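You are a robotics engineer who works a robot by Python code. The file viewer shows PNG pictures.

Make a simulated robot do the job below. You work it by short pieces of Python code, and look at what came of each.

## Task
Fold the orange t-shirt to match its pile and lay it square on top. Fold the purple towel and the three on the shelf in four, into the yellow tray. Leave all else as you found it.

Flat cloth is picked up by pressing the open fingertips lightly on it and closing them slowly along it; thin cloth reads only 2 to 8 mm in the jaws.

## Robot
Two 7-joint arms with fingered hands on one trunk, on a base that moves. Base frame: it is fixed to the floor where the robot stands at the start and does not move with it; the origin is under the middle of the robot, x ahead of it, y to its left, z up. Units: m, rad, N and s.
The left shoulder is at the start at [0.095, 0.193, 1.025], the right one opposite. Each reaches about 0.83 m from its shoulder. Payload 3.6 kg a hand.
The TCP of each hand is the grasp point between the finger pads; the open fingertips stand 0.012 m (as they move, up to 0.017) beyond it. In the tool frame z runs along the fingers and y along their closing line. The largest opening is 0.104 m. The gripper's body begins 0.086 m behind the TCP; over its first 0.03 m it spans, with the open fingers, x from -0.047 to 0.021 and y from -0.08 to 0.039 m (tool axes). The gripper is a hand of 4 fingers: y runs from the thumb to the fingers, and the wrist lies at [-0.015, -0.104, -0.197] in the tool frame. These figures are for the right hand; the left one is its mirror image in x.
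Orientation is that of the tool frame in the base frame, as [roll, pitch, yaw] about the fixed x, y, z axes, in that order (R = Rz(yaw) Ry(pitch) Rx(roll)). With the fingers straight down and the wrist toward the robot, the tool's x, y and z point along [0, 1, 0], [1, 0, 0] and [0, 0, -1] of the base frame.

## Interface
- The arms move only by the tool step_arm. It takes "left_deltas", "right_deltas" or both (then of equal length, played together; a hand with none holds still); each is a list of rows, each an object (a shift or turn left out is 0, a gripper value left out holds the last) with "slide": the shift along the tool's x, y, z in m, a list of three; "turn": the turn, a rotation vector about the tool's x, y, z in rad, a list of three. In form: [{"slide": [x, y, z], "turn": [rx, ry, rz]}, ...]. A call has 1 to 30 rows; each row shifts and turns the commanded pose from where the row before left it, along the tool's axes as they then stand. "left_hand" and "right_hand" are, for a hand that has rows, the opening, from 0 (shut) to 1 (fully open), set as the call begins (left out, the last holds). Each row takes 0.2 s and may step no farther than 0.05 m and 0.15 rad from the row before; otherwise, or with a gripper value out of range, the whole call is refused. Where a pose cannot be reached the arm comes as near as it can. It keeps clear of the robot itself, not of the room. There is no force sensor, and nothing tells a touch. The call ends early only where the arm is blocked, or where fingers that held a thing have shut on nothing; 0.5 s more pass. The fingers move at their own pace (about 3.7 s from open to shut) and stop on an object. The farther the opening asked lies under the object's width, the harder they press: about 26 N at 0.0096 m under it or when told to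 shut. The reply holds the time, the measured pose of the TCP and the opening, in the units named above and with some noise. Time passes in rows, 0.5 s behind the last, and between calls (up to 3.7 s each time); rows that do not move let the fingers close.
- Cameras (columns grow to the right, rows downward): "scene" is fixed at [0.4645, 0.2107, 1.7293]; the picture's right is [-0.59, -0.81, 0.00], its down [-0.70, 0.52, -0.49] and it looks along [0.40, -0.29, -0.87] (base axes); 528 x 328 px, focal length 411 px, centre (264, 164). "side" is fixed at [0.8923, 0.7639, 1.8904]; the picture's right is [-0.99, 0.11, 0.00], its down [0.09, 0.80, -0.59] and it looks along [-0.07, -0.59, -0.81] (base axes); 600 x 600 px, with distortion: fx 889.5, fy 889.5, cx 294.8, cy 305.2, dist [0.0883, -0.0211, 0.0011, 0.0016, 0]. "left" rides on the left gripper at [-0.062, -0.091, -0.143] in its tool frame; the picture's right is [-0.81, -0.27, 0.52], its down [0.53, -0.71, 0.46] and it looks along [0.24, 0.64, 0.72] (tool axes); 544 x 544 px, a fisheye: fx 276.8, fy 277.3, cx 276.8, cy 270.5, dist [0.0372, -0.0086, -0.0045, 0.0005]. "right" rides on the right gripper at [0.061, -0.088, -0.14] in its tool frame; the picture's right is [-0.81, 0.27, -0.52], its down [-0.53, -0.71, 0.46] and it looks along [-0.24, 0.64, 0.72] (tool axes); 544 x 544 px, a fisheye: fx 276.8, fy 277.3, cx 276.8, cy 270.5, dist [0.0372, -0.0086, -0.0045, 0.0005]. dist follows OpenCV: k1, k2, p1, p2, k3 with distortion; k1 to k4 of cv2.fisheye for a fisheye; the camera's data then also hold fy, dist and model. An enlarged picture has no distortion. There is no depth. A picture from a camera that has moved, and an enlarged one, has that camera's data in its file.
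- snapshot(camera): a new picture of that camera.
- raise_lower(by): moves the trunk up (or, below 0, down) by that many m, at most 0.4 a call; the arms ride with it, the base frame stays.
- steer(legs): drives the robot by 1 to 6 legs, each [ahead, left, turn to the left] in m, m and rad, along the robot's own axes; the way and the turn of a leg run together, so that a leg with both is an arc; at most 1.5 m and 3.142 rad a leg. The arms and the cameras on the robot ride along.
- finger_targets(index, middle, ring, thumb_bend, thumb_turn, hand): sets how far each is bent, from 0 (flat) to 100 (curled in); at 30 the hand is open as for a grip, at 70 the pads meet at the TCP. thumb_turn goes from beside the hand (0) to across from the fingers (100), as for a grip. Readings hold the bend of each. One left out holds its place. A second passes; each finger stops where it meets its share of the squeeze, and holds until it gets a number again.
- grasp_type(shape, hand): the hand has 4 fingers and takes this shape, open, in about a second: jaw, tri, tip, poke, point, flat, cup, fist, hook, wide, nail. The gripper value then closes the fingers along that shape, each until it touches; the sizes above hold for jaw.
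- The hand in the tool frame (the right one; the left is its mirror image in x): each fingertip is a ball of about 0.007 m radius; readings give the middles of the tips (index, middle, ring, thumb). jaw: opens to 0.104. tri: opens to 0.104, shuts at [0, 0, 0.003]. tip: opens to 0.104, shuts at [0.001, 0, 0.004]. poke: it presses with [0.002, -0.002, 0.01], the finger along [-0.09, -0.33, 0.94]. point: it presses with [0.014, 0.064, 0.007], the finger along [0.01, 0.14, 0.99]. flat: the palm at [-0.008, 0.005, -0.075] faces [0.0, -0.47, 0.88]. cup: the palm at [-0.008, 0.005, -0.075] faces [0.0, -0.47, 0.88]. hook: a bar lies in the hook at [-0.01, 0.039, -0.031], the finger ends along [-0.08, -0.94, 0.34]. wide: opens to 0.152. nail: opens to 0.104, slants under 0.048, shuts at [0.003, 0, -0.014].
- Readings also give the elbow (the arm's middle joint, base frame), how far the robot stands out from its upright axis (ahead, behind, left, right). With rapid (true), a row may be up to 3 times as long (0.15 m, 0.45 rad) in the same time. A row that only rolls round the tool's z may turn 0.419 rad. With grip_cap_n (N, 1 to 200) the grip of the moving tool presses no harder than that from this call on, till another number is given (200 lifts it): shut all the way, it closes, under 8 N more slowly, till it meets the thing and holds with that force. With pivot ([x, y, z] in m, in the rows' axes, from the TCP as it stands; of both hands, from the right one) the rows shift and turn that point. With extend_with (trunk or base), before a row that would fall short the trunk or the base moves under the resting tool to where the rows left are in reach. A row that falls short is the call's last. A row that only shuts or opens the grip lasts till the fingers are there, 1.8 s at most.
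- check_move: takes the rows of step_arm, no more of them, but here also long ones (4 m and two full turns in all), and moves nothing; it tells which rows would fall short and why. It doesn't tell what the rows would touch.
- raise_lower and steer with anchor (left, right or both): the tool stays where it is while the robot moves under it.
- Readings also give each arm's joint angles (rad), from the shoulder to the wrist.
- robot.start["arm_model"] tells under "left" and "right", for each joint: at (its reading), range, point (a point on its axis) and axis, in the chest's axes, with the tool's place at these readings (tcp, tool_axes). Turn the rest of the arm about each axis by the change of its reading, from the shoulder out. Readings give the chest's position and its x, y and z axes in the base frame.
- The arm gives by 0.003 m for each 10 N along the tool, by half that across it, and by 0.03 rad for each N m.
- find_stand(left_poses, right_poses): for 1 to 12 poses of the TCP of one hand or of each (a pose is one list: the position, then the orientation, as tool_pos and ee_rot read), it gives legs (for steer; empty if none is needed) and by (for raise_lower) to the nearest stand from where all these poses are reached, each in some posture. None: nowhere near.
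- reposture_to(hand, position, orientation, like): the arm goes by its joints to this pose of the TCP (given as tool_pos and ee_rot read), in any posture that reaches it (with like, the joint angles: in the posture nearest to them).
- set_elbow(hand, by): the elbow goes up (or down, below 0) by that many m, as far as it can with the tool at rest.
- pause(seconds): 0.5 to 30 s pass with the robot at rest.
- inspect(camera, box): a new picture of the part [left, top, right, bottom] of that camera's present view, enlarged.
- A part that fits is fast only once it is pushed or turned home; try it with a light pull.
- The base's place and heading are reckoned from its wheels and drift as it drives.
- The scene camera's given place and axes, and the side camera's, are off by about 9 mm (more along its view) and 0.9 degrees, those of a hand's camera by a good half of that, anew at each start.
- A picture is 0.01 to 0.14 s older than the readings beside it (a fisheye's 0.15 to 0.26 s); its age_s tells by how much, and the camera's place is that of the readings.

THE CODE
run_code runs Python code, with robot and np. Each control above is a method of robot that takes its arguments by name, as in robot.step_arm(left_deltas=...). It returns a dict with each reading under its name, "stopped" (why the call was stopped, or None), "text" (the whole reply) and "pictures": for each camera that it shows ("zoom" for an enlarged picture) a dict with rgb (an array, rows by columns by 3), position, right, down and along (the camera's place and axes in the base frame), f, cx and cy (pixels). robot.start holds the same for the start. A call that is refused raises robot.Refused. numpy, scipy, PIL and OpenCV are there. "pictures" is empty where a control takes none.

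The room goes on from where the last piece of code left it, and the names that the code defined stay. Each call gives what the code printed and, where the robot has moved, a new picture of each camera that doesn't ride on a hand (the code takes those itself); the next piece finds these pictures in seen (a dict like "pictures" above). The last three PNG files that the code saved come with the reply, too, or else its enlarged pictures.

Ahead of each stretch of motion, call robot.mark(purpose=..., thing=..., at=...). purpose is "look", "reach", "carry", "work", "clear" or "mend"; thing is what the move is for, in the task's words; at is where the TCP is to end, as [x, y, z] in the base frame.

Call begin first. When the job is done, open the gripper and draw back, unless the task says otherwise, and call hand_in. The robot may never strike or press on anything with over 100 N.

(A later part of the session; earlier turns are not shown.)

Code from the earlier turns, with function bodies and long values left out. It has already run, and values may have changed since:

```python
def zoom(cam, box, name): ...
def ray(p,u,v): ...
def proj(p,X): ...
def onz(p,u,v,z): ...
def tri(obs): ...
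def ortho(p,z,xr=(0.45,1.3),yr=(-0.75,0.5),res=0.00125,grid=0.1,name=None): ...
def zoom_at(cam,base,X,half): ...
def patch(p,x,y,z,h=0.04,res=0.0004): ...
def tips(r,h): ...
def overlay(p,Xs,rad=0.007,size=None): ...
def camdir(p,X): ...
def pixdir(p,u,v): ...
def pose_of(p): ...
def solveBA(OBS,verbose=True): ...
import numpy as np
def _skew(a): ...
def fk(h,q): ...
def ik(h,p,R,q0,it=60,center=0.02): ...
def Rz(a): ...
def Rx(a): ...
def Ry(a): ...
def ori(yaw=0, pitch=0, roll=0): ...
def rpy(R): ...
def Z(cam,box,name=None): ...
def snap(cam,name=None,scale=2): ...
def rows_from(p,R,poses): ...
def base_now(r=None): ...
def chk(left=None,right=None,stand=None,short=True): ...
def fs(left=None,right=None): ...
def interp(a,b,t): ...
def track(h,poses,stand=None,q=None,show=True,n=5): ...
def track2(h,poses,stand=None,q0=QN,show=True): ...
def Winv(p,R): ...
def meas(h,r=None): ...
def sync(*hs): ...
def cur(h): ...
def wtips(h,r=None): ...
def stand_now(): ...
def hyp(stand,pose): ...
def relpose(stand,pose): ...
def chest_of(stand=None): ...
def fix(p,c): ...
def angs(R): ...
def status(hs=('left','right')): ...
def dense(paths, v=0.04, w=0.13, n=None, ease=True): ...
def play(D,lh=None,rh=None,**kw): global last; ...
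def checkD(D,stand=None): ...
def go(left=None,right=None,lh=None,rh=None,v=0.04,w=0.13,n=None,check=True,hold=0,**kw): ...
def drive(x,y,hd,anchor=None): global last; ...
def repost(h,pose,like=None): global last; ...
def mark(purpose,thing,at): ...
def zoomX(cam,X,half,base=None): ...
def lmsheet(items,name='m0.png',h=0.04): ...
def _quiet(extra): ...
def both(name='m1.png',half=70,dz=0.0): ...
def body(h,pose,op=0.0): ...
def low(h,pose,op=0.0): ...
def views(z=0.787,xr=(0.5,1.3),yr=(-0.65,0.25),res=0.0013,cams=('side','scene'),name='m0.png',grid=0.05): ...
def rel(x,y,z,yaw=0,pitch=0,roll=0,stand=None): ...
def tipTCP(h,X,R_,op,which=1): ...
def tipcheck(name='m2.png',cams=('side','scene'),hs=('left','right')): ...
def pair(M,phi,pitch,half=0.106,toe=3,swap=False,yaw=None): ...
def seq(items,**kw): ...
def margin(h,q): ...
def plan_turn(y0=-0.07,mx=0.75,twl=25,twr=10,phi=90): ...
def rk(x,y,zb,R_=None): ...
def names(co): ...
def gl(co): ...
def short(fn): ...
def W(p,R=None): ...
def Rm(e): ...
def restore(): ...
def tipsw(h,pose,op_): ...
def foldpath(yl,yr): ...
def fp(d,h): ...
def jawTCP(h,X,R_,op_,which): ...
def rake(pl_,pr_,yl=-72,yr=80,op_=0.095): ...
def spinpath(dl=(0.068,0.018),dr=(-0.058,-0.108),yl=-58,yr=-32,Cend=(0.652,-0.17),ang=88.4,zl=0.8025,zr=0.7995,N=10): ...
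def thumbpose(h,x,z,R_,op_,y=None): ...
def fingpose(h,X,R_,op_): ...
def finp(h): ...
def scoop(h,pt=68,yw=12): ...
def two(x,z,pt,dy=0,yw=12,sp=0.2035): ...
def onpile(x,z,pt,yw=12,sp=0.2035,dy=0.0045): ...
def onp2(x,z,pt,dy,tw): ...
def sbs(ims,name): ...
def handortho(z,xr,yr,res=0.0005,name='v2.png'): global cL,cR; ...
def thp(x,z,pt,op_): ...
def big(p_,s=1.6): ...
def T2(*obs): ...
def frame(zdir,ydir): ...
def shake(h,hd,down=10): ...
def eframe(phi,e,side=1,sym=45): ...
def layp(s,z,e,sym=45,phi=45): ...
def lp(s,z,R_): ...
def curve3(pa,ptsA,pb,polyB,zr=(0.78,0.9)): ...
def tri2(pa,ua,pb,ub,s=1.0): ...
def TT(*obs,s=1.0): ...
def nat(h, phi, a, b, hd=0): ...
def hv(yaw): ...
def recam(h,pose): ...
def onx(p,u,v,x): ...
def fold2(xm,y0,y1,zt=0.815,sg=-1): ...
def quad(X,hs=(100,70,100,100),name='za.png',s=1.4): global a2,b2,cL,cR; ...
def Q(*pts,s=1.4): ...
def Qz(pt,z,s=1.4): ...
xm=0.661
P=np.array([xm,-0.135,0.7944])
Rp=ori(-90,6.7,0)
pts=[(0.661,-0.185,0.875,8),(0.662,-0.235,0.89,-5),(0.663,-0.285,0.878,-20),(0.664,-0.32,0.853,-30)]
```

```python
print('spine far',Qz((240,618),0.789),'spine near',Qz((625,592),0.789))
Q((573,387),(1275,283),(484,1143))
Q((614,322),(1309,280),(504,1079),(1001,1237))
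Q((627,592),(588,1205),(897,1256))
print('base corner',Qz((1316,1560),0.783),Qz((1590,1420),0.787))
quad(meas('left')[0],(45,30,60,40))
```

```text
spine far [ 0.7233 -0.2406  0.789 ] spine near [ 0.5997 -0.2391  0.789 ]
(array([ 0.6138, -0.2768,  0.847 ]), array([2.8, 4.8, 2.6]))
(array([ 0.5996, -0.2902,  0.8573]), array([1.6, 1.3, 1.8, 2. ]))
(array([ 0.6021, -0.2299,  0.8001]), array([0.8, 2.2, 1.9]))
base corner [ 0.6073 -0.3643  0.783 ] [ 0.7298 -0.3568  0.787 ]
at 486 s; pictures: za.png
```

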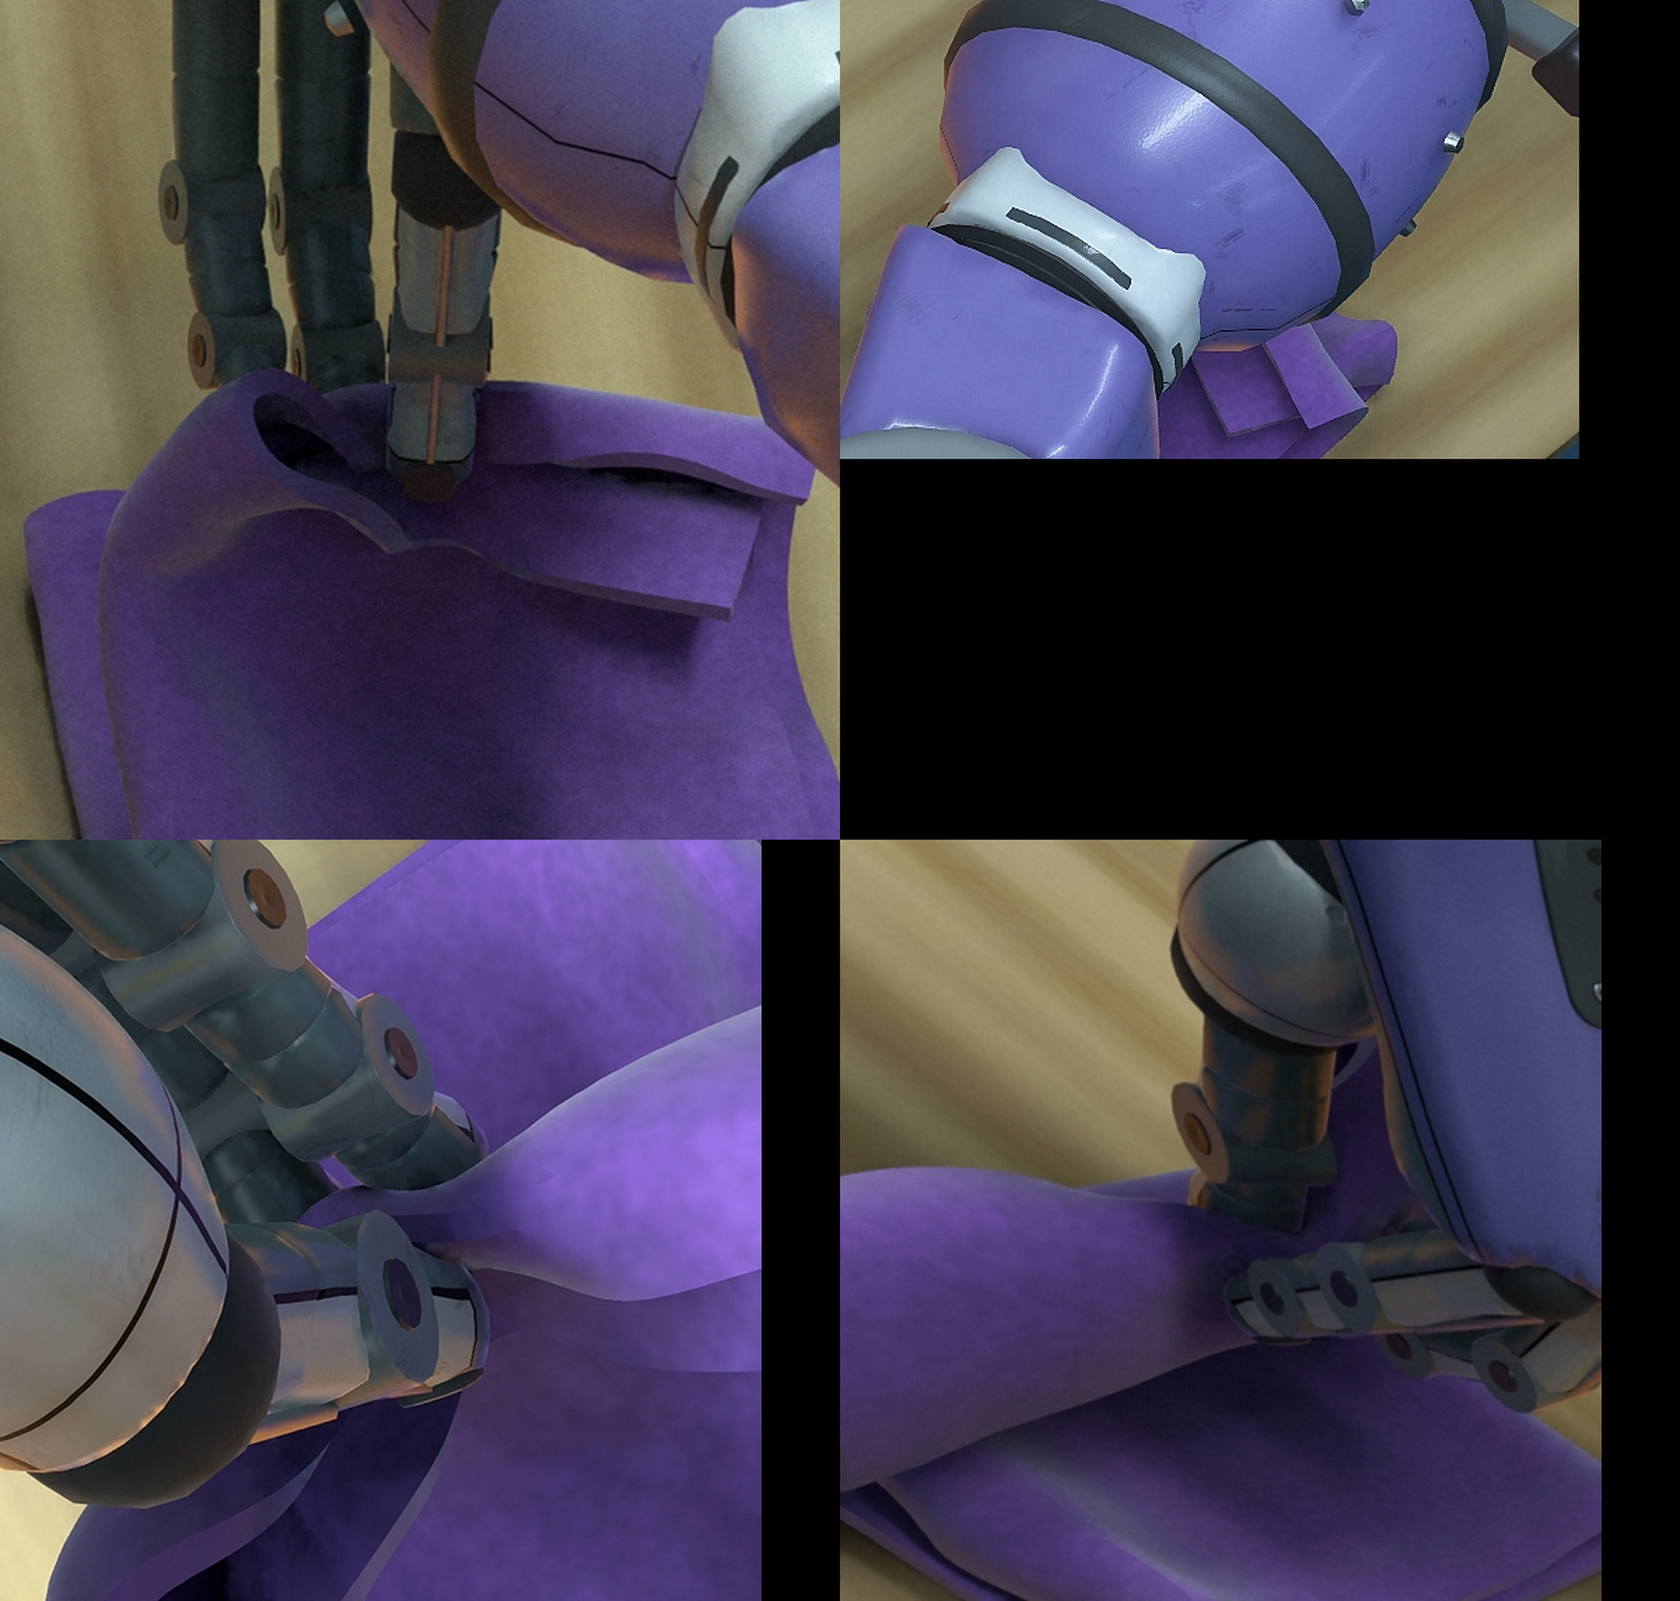

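```python
mark('work','purple towel',[0.664,-0.337,0.815])
ok=go(left=[(np.array([0.664,-0.337,0.815]),ori(-90,-22,0))],v=0.015)
ok=go(left=[(np.array([0.664,-0.333,0.816]),ori(-90,-10,0)),(np.array([0.664,-0.329,0.816]),ori(-90,0,0))],lh=0.58,n=11)
status(['left'])
quad(np.array([0.66,-0.31,0.80]),(65,45,110,60))
```

```text
t 489.7 stopped None stand [ 0.194 -0.239 -0.115] trunk [-0.353, 0.183]
  left [ 0.6637 -0.3285  0.8165] [-89.9   0.1  -0.1] err [-0.3  0.5  0.5] open 0.061 bend [47.0, 47.0, 47.0, 47.0, 100.0] tipz [0.8053 0.8058 0.8096 0.8059] q [ 1.62  0.33 -1.24  1.61  1.37 -1.13 -0.45] elb [0.54 0.03 0.98]
at 490 s; pictures: scene, side, za.png
```

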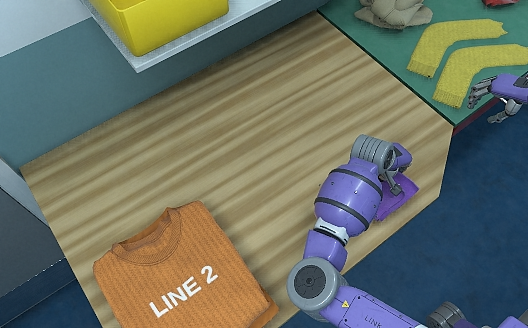

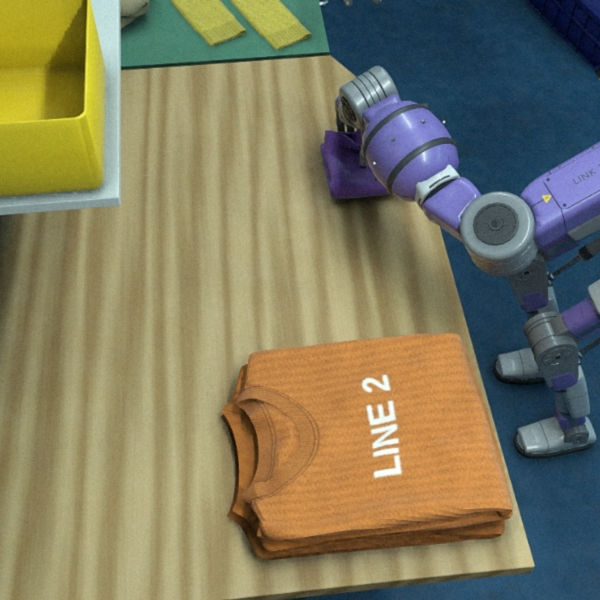

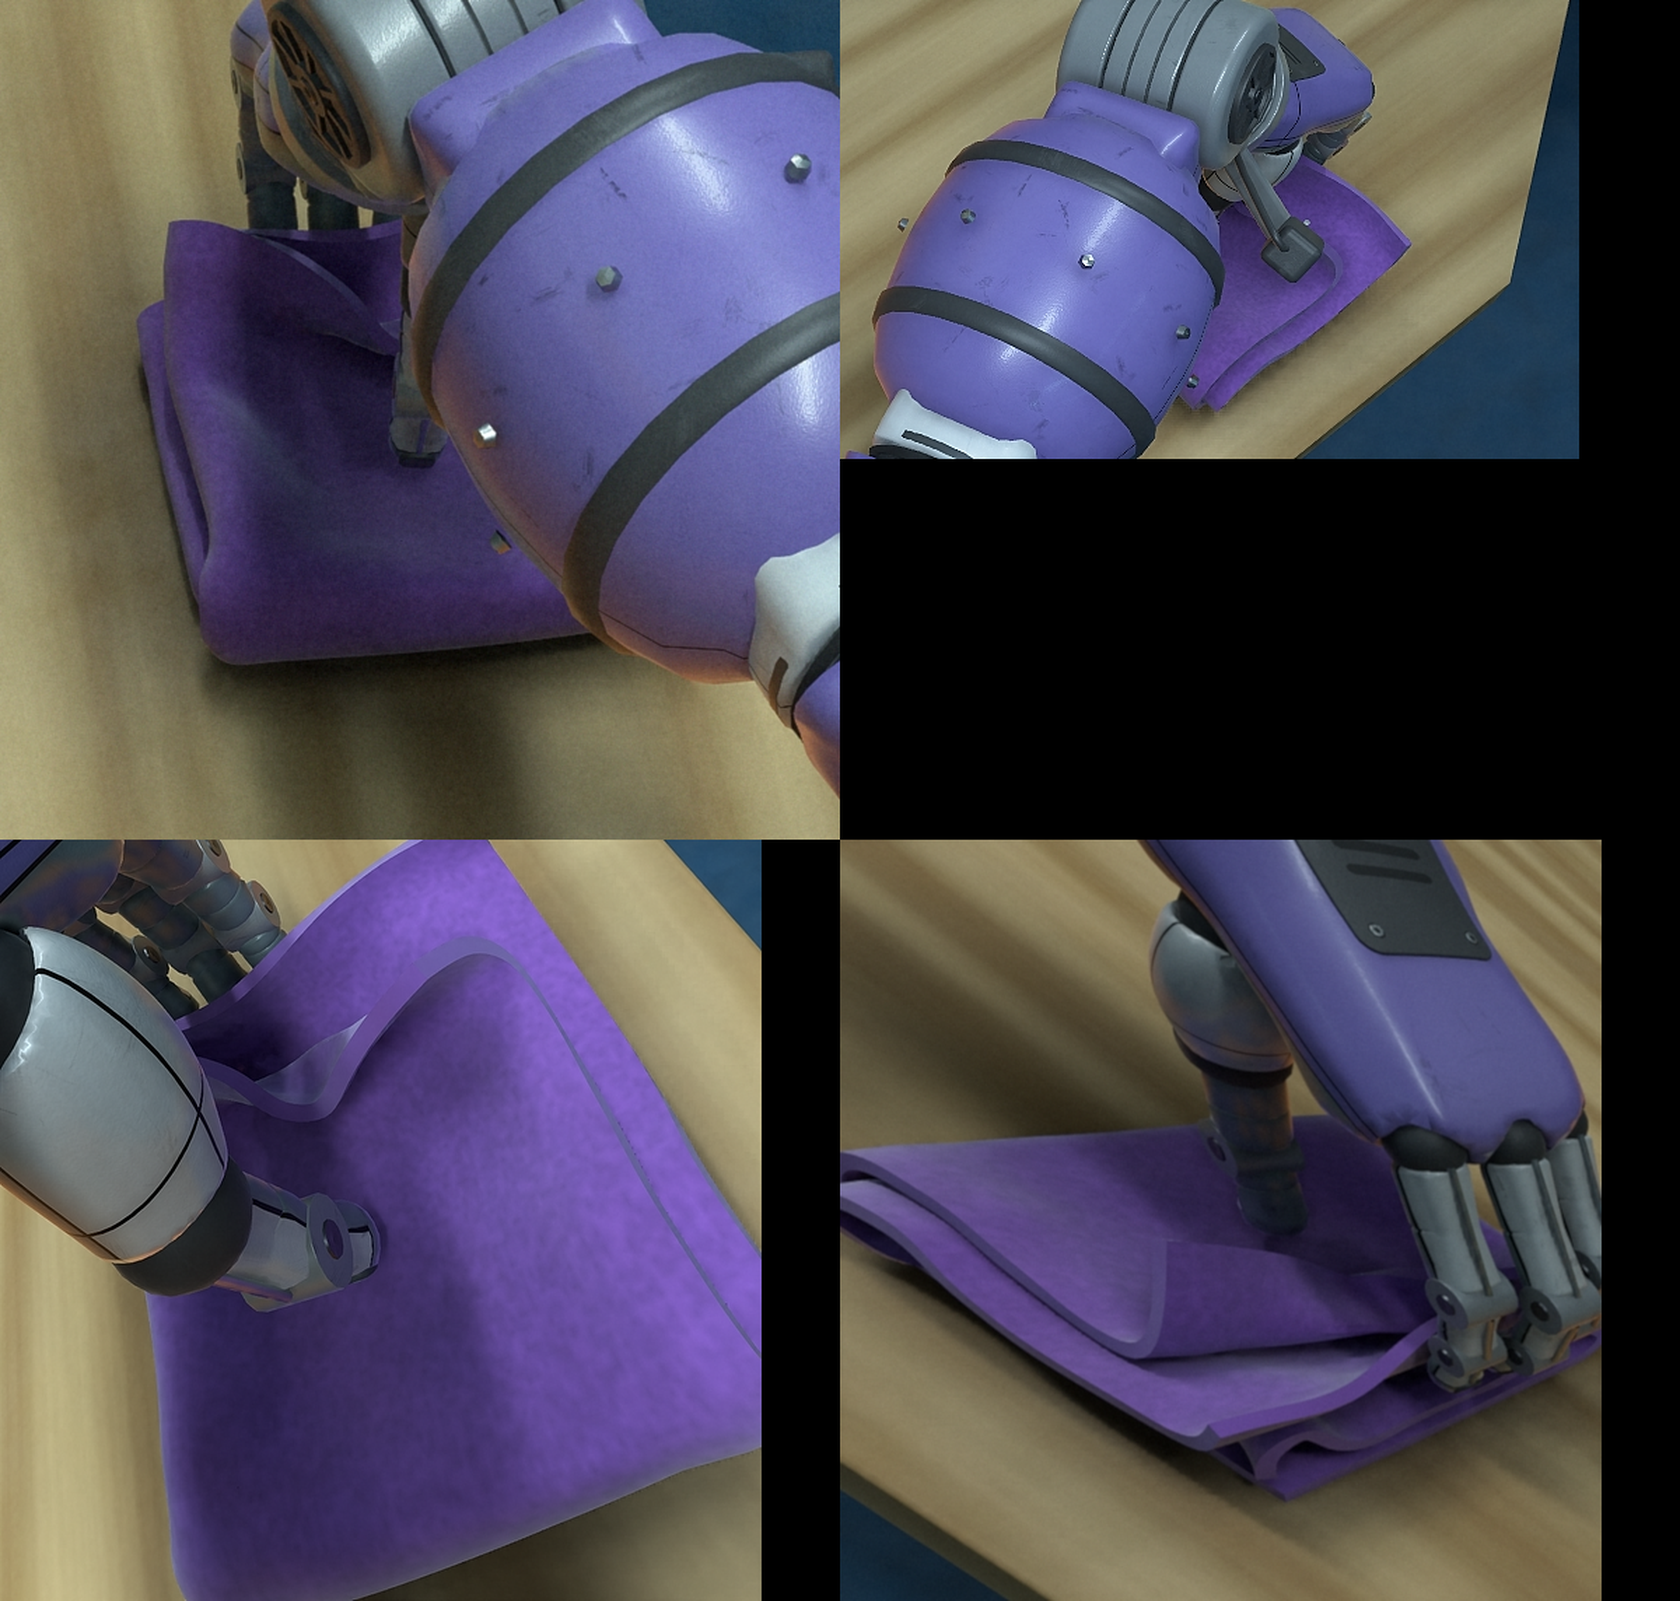

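```python
mark('work','purple towel',[0.664,-0.40,0.815])
ok=go(left=[(np.array([0.664,-0.36,0.8145]),ori(-90,3,0)),(np.array([0.664,-0.40,0.816]),ori(-90,3,0))],v=0.012)
mark('reach','purple towel',[0.662,-0.245,0.865])
ok=go(left=[(np.array([0.664,-0.40,0.84]),ori(-90,8,0)),(np.array([0.663,-0.34,0.87]),ori(-90,12,0)),(np.array([0.662,-0.235,0.865]),ori(-90,20,0))],lh=0.45,v=0.035)
status(['left'])
views(0.795,(0.55,0.8),(-0.45,-0.15),0.0004)
quad(np.array([0.66,-0.30,0.795]),(65,45,90,60))
```

```text
t 493.5 stopped None stand [ 0.194 -0.239 -0.115] trunk [-0.353, 0.183]
  left [ 0.6621 -0.2344  0.8652] [-90.  20.   0.] err [0.1 0.6 0.2] open 0.0472 bend [52.0, 52.0, 52.0, 52.0, 100.0] tipz [0.8651 0.8651 0.8687 0.8442] q [ 1.4   0.68 -0.94  1.79  1.74 -1.04 -0.81] elb [0.48 0.13 0.96]
at 493 s; pictures: scene, side, m0.png, za.png
```

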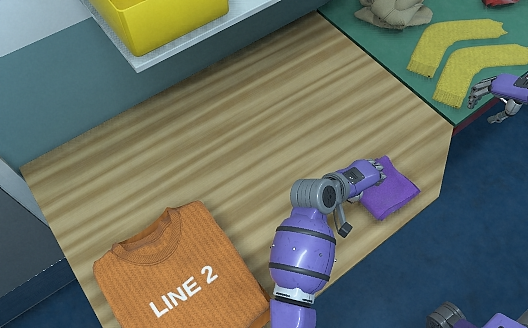

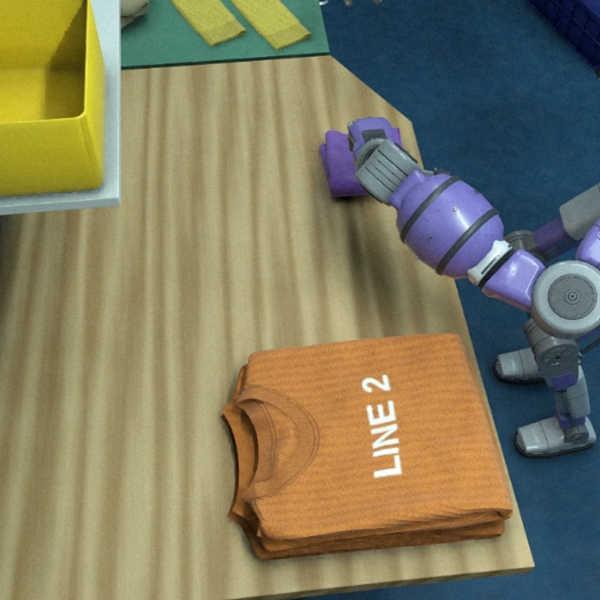

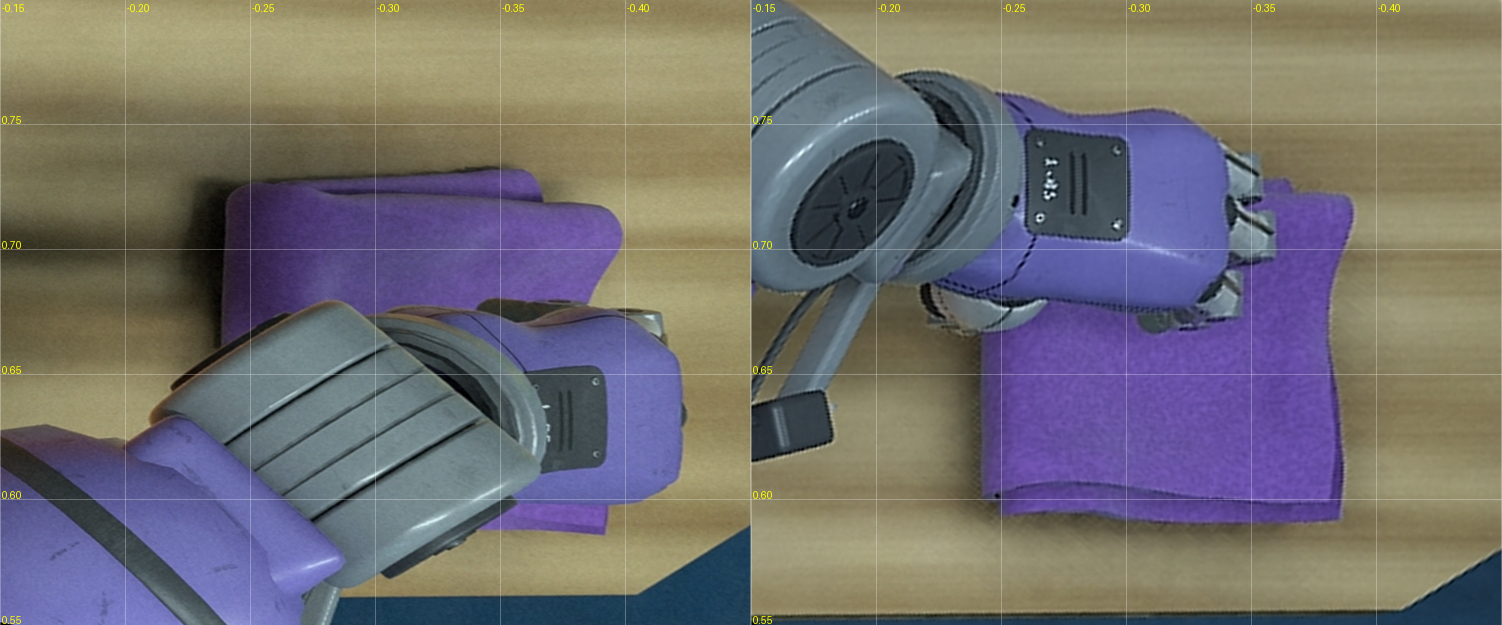

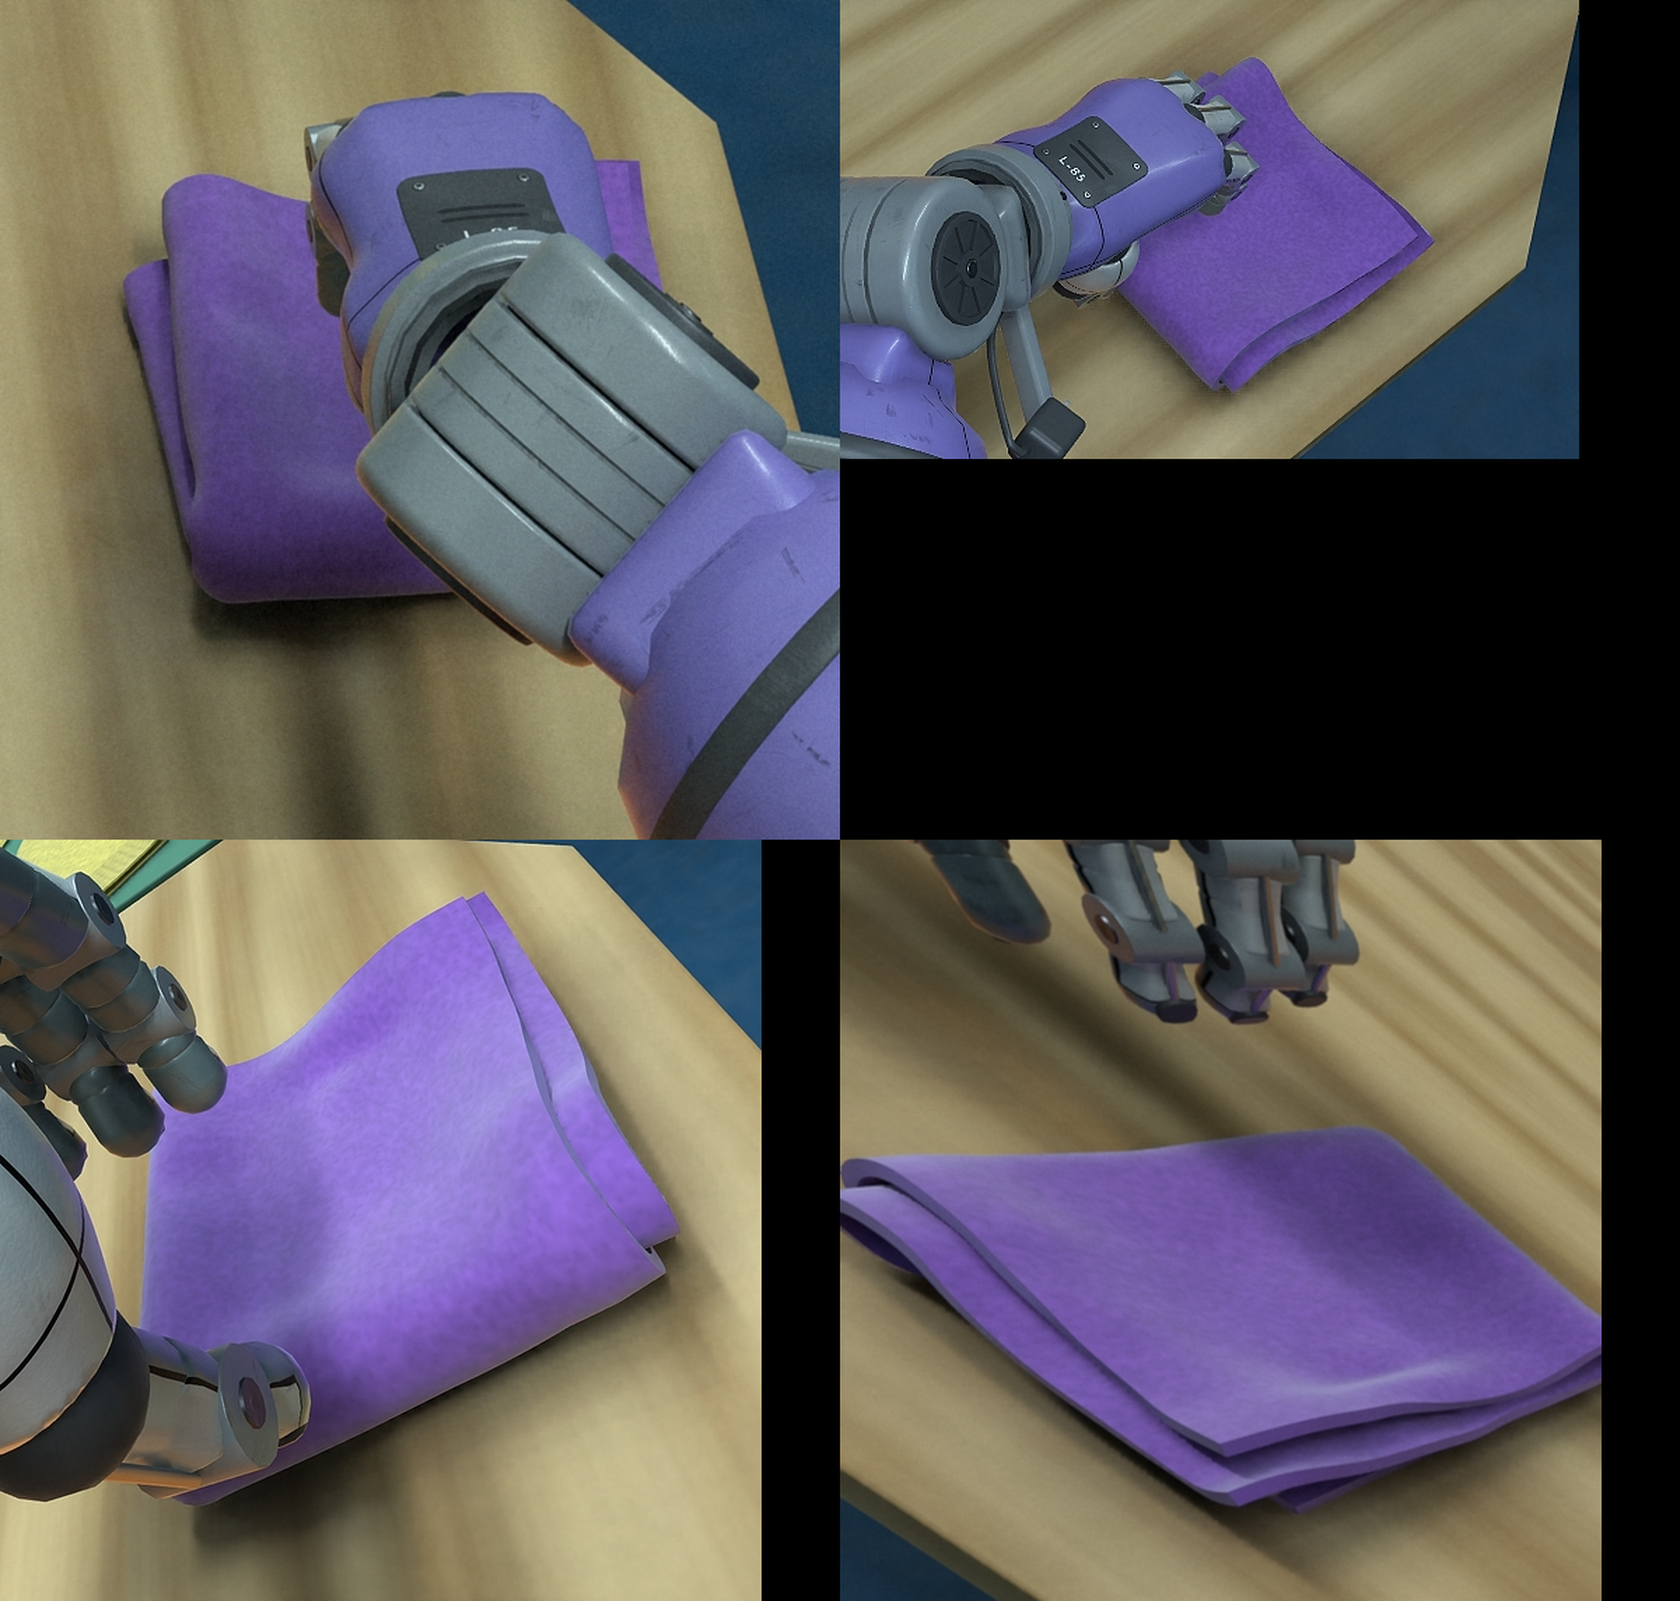

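```python
P=np.array([0.662,-0.257,0.7998])
mark('reach','purple towel',list(P))
ok=go(left=[(np.array([0.662,-0.25,0.825]),ori(-90,18,0)),(P,ori(-90,17,0))],v=0.015)
status(['left'])
ok=go(left=[(np.array([0.662,-0.263,0.805]),ori(-90,25,0))],lh=0.0,n=7,hold=2)
status(['left'])
quad(P,(65,45,70,55),name='zb.png')
mark('carry','purple towel',[0.662,-0.28,0.86])
ok=go(left=[(np.array([0.662,-0.28,0.86]),ori(-90,35,0))],v=0.015)
status(['left'])
quad(np.array([0.66,-0.31,0.83]),(75,50,110,65))
```

```text
t 494.9 stopped None stand [ 0.194 -0.239 -0.115] trunk [-0.353, 0.183]
  left [ 0.6625 -0.2564  0.8016] [-90.   17.2  -0.2] err [0.5 0.6 1.8] open 0.0472 bend [52.0, 52.0, 52.0, 51.0, 100.0] tipz [0.8001 0.8    0.8035 0.7834] q [ 1.35  0.59 -1.01  1.69  1.63 -0.99 -0.86] elb [0.48 0.11 0.94]
t 497.2 stopped None stand [ 0.194 -0.239 -0.115] trunk [-0.353, 0.183]
  left [ 0.6618 -0.2622  0.8053] [-90.2  24.8   0.2] err [-0.2  0.8  0.3] open 0.0 bend [66.0, 69.0, 71.0, 69.0, 100.0] tipz [0.798  0.7955 0.7981 0.788 ] q [ 1.28  0.6  -0.96  1.67  1.76 -0.94 -1.  ] elb [0.46 0.11 0.93]
t 498.7 stopped None stand [ 0.194 -0.239 -0.115] trunk [-0.353, 0.183]
  left [ 0.6625 -0.2791  0.8601] [-90.2  35.    0.4] err [0.5 0.9 0.1] open 0.0 bend [67.0, 70.0, 71.0, 68.0, 100.0] tipz [0.8533 0.8511 0.8534 0.8441] q [ 1.25  0.58 -0.85  1.71  1.88 -0.92 -1.05] elb [0.46 0.11 0.92]
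at 499 s; pictures: scene, side, zb.png, za.png
```

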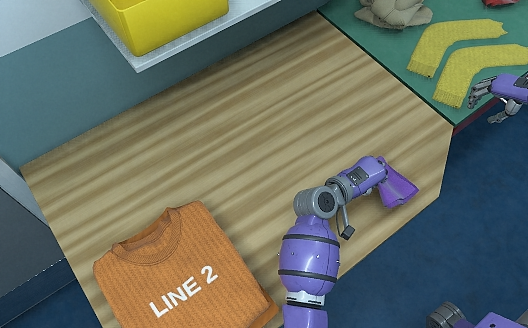

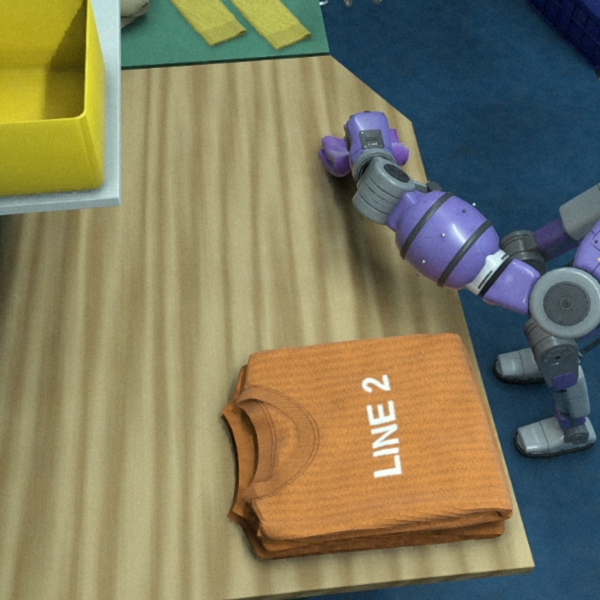

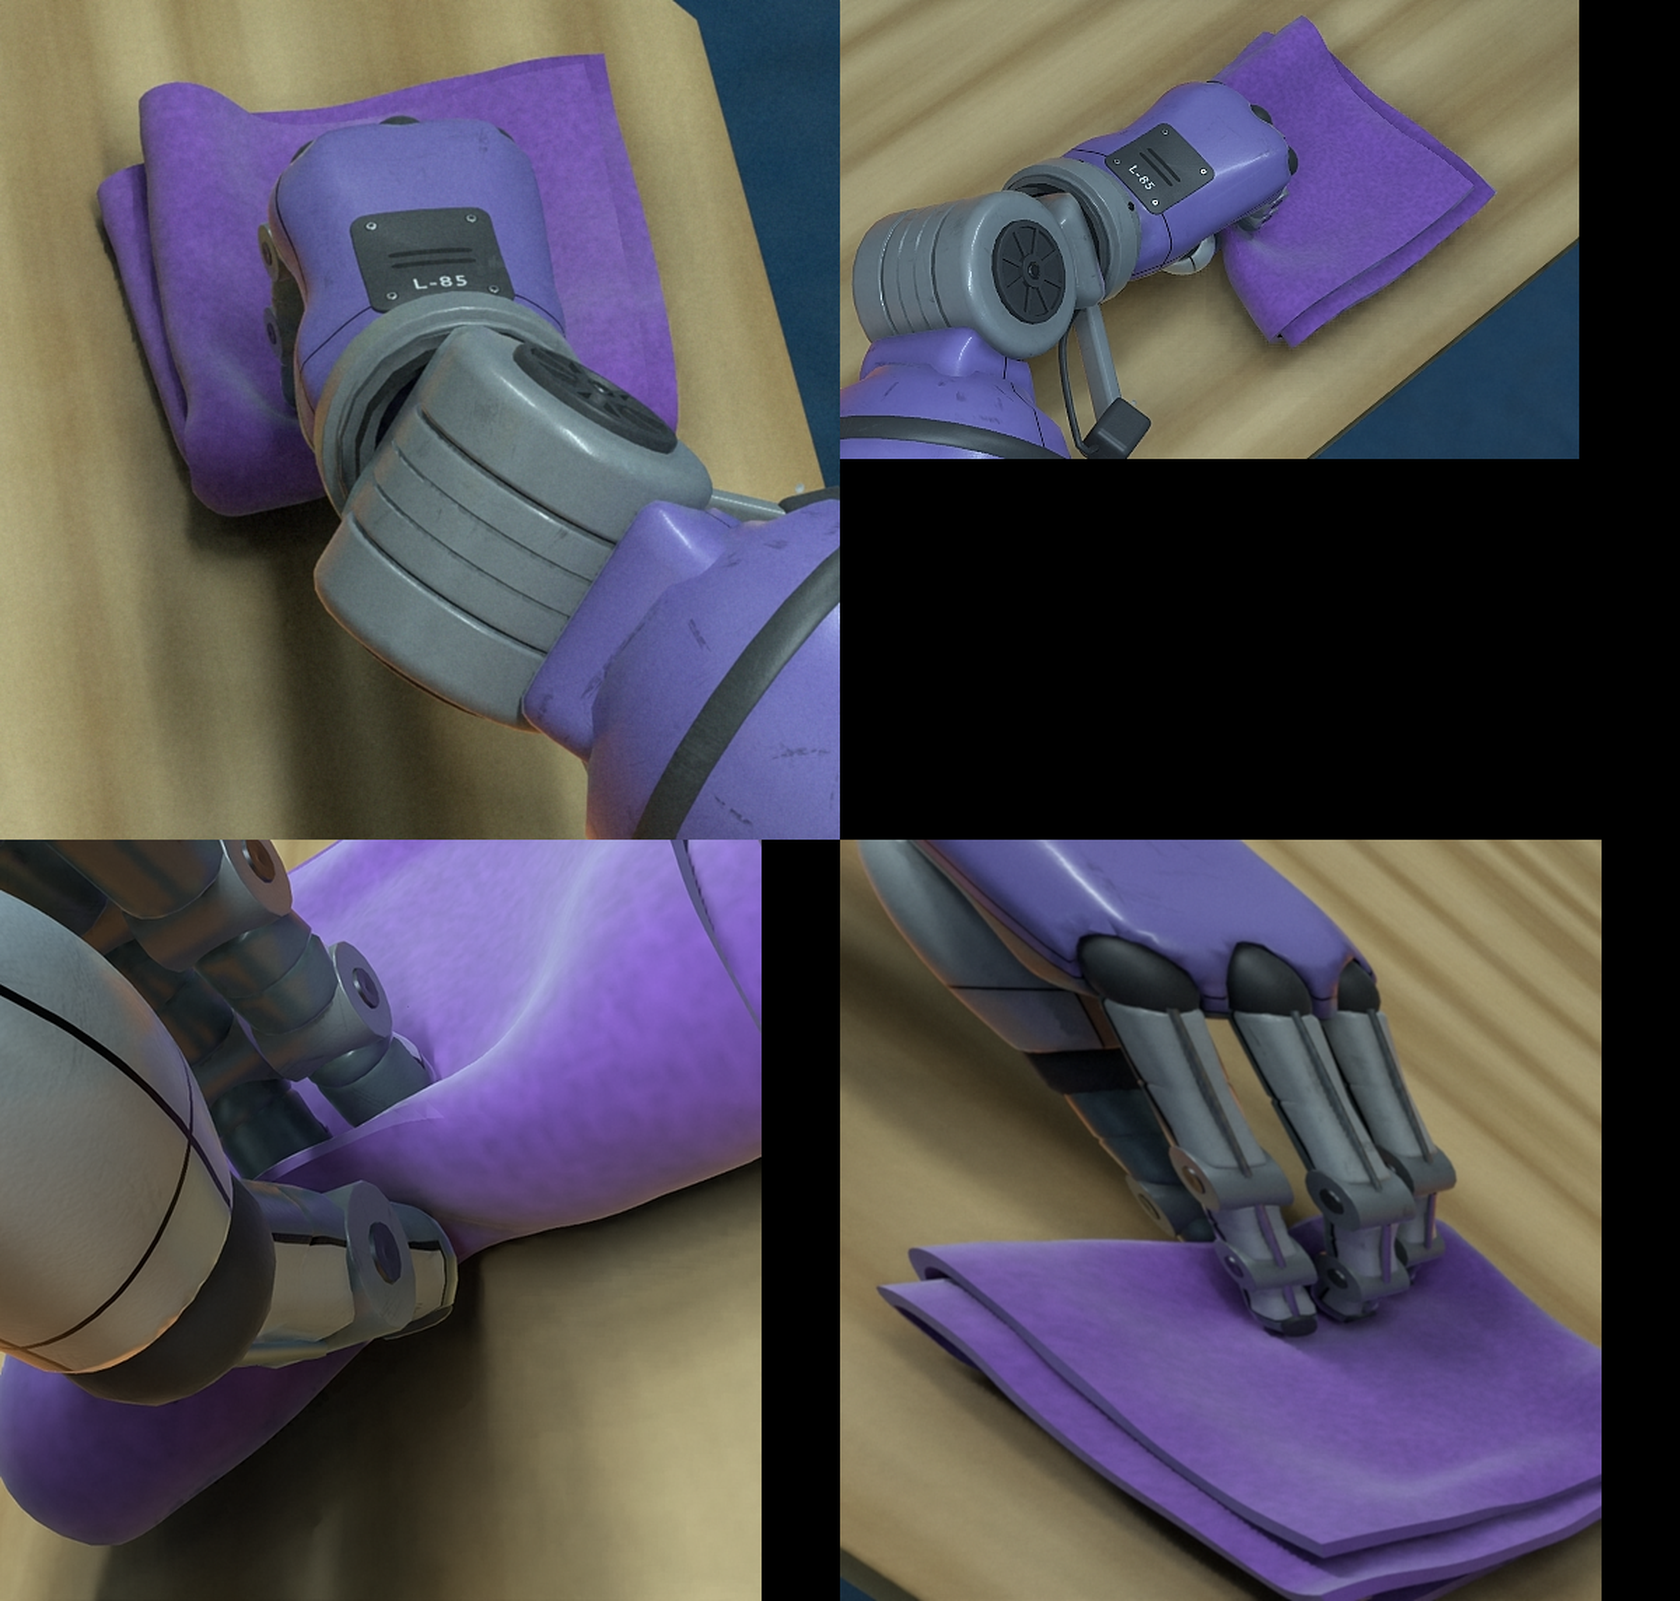

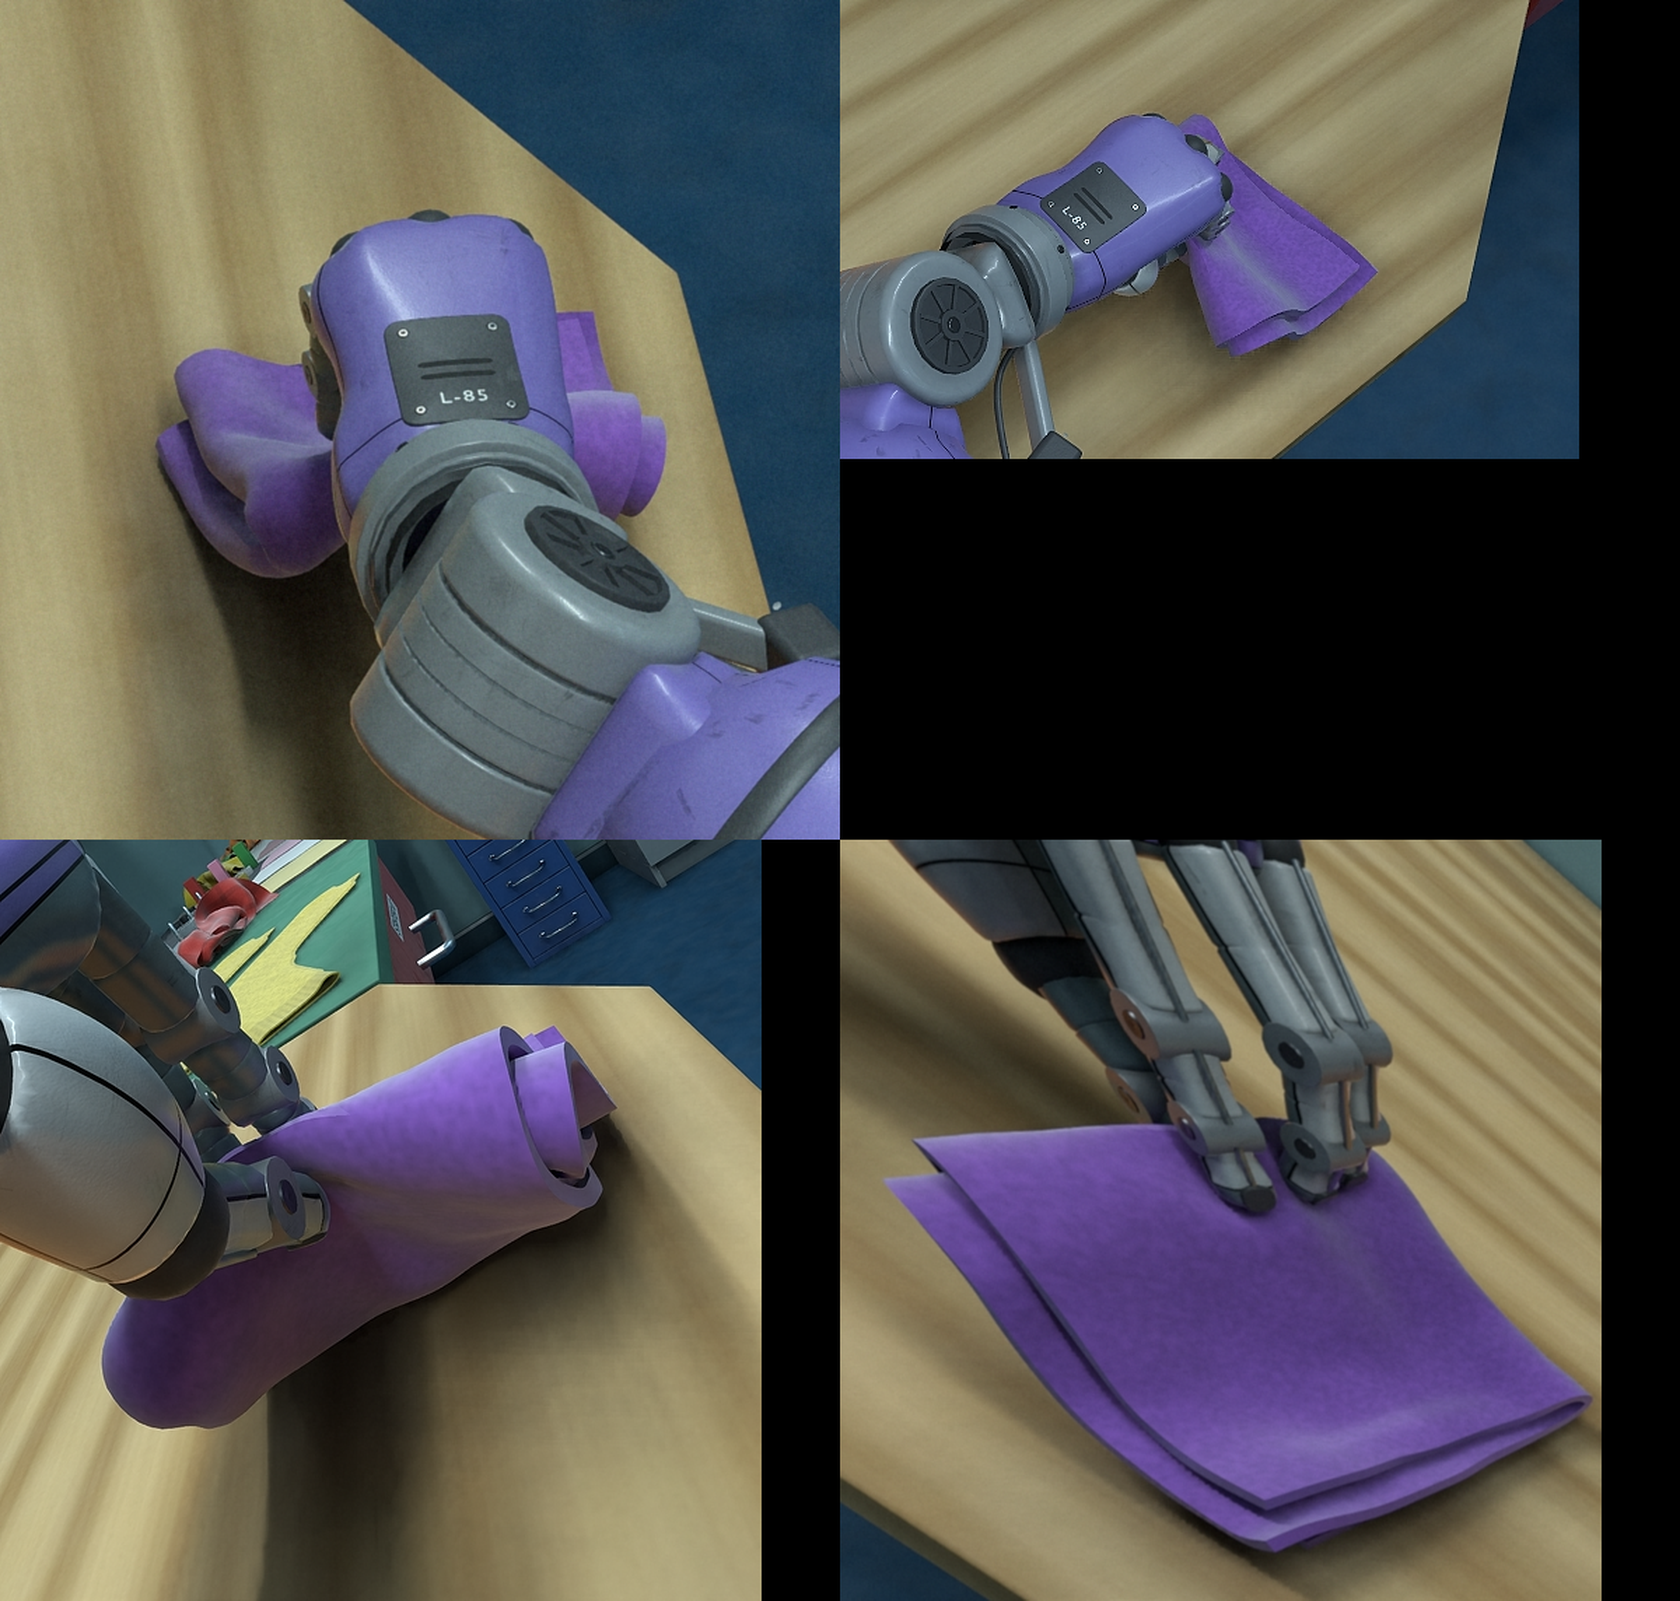

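```python
mark('carry','purple towel',[0.68,-0.29,0.96])
ok=go(left=[(np.array([0.665,-0.30,0.91]),ori(-85,42,0)),(np.array([0.68,-0.29,0.96]),ori(-70,48,0))],v=0.018)
status(['left'])
quad(np.array([0.68,-0.31,0.90]),(85,55,130,90))
```

```text
t 500.5 stopped None stand [ 0.194 -0.239 -0.115] trunk [-0.353, 0.183]
  left [ 0.68   -0.2889  0.9607] [-70.3  48.1   0.3] err [0.  1.1 0.7] open 0.0 bend [66.0, 69.0, 71.0, 68.0, 100.0] tipz [0.9559 0.9535 0.9542 0.9435] q [ 1.23  0.69 -0.82  2.03  1.54 -0.48 -0.51] elb [0.44 0.14 0.94]
at 501 s; pictures: scene, side, za.png
```

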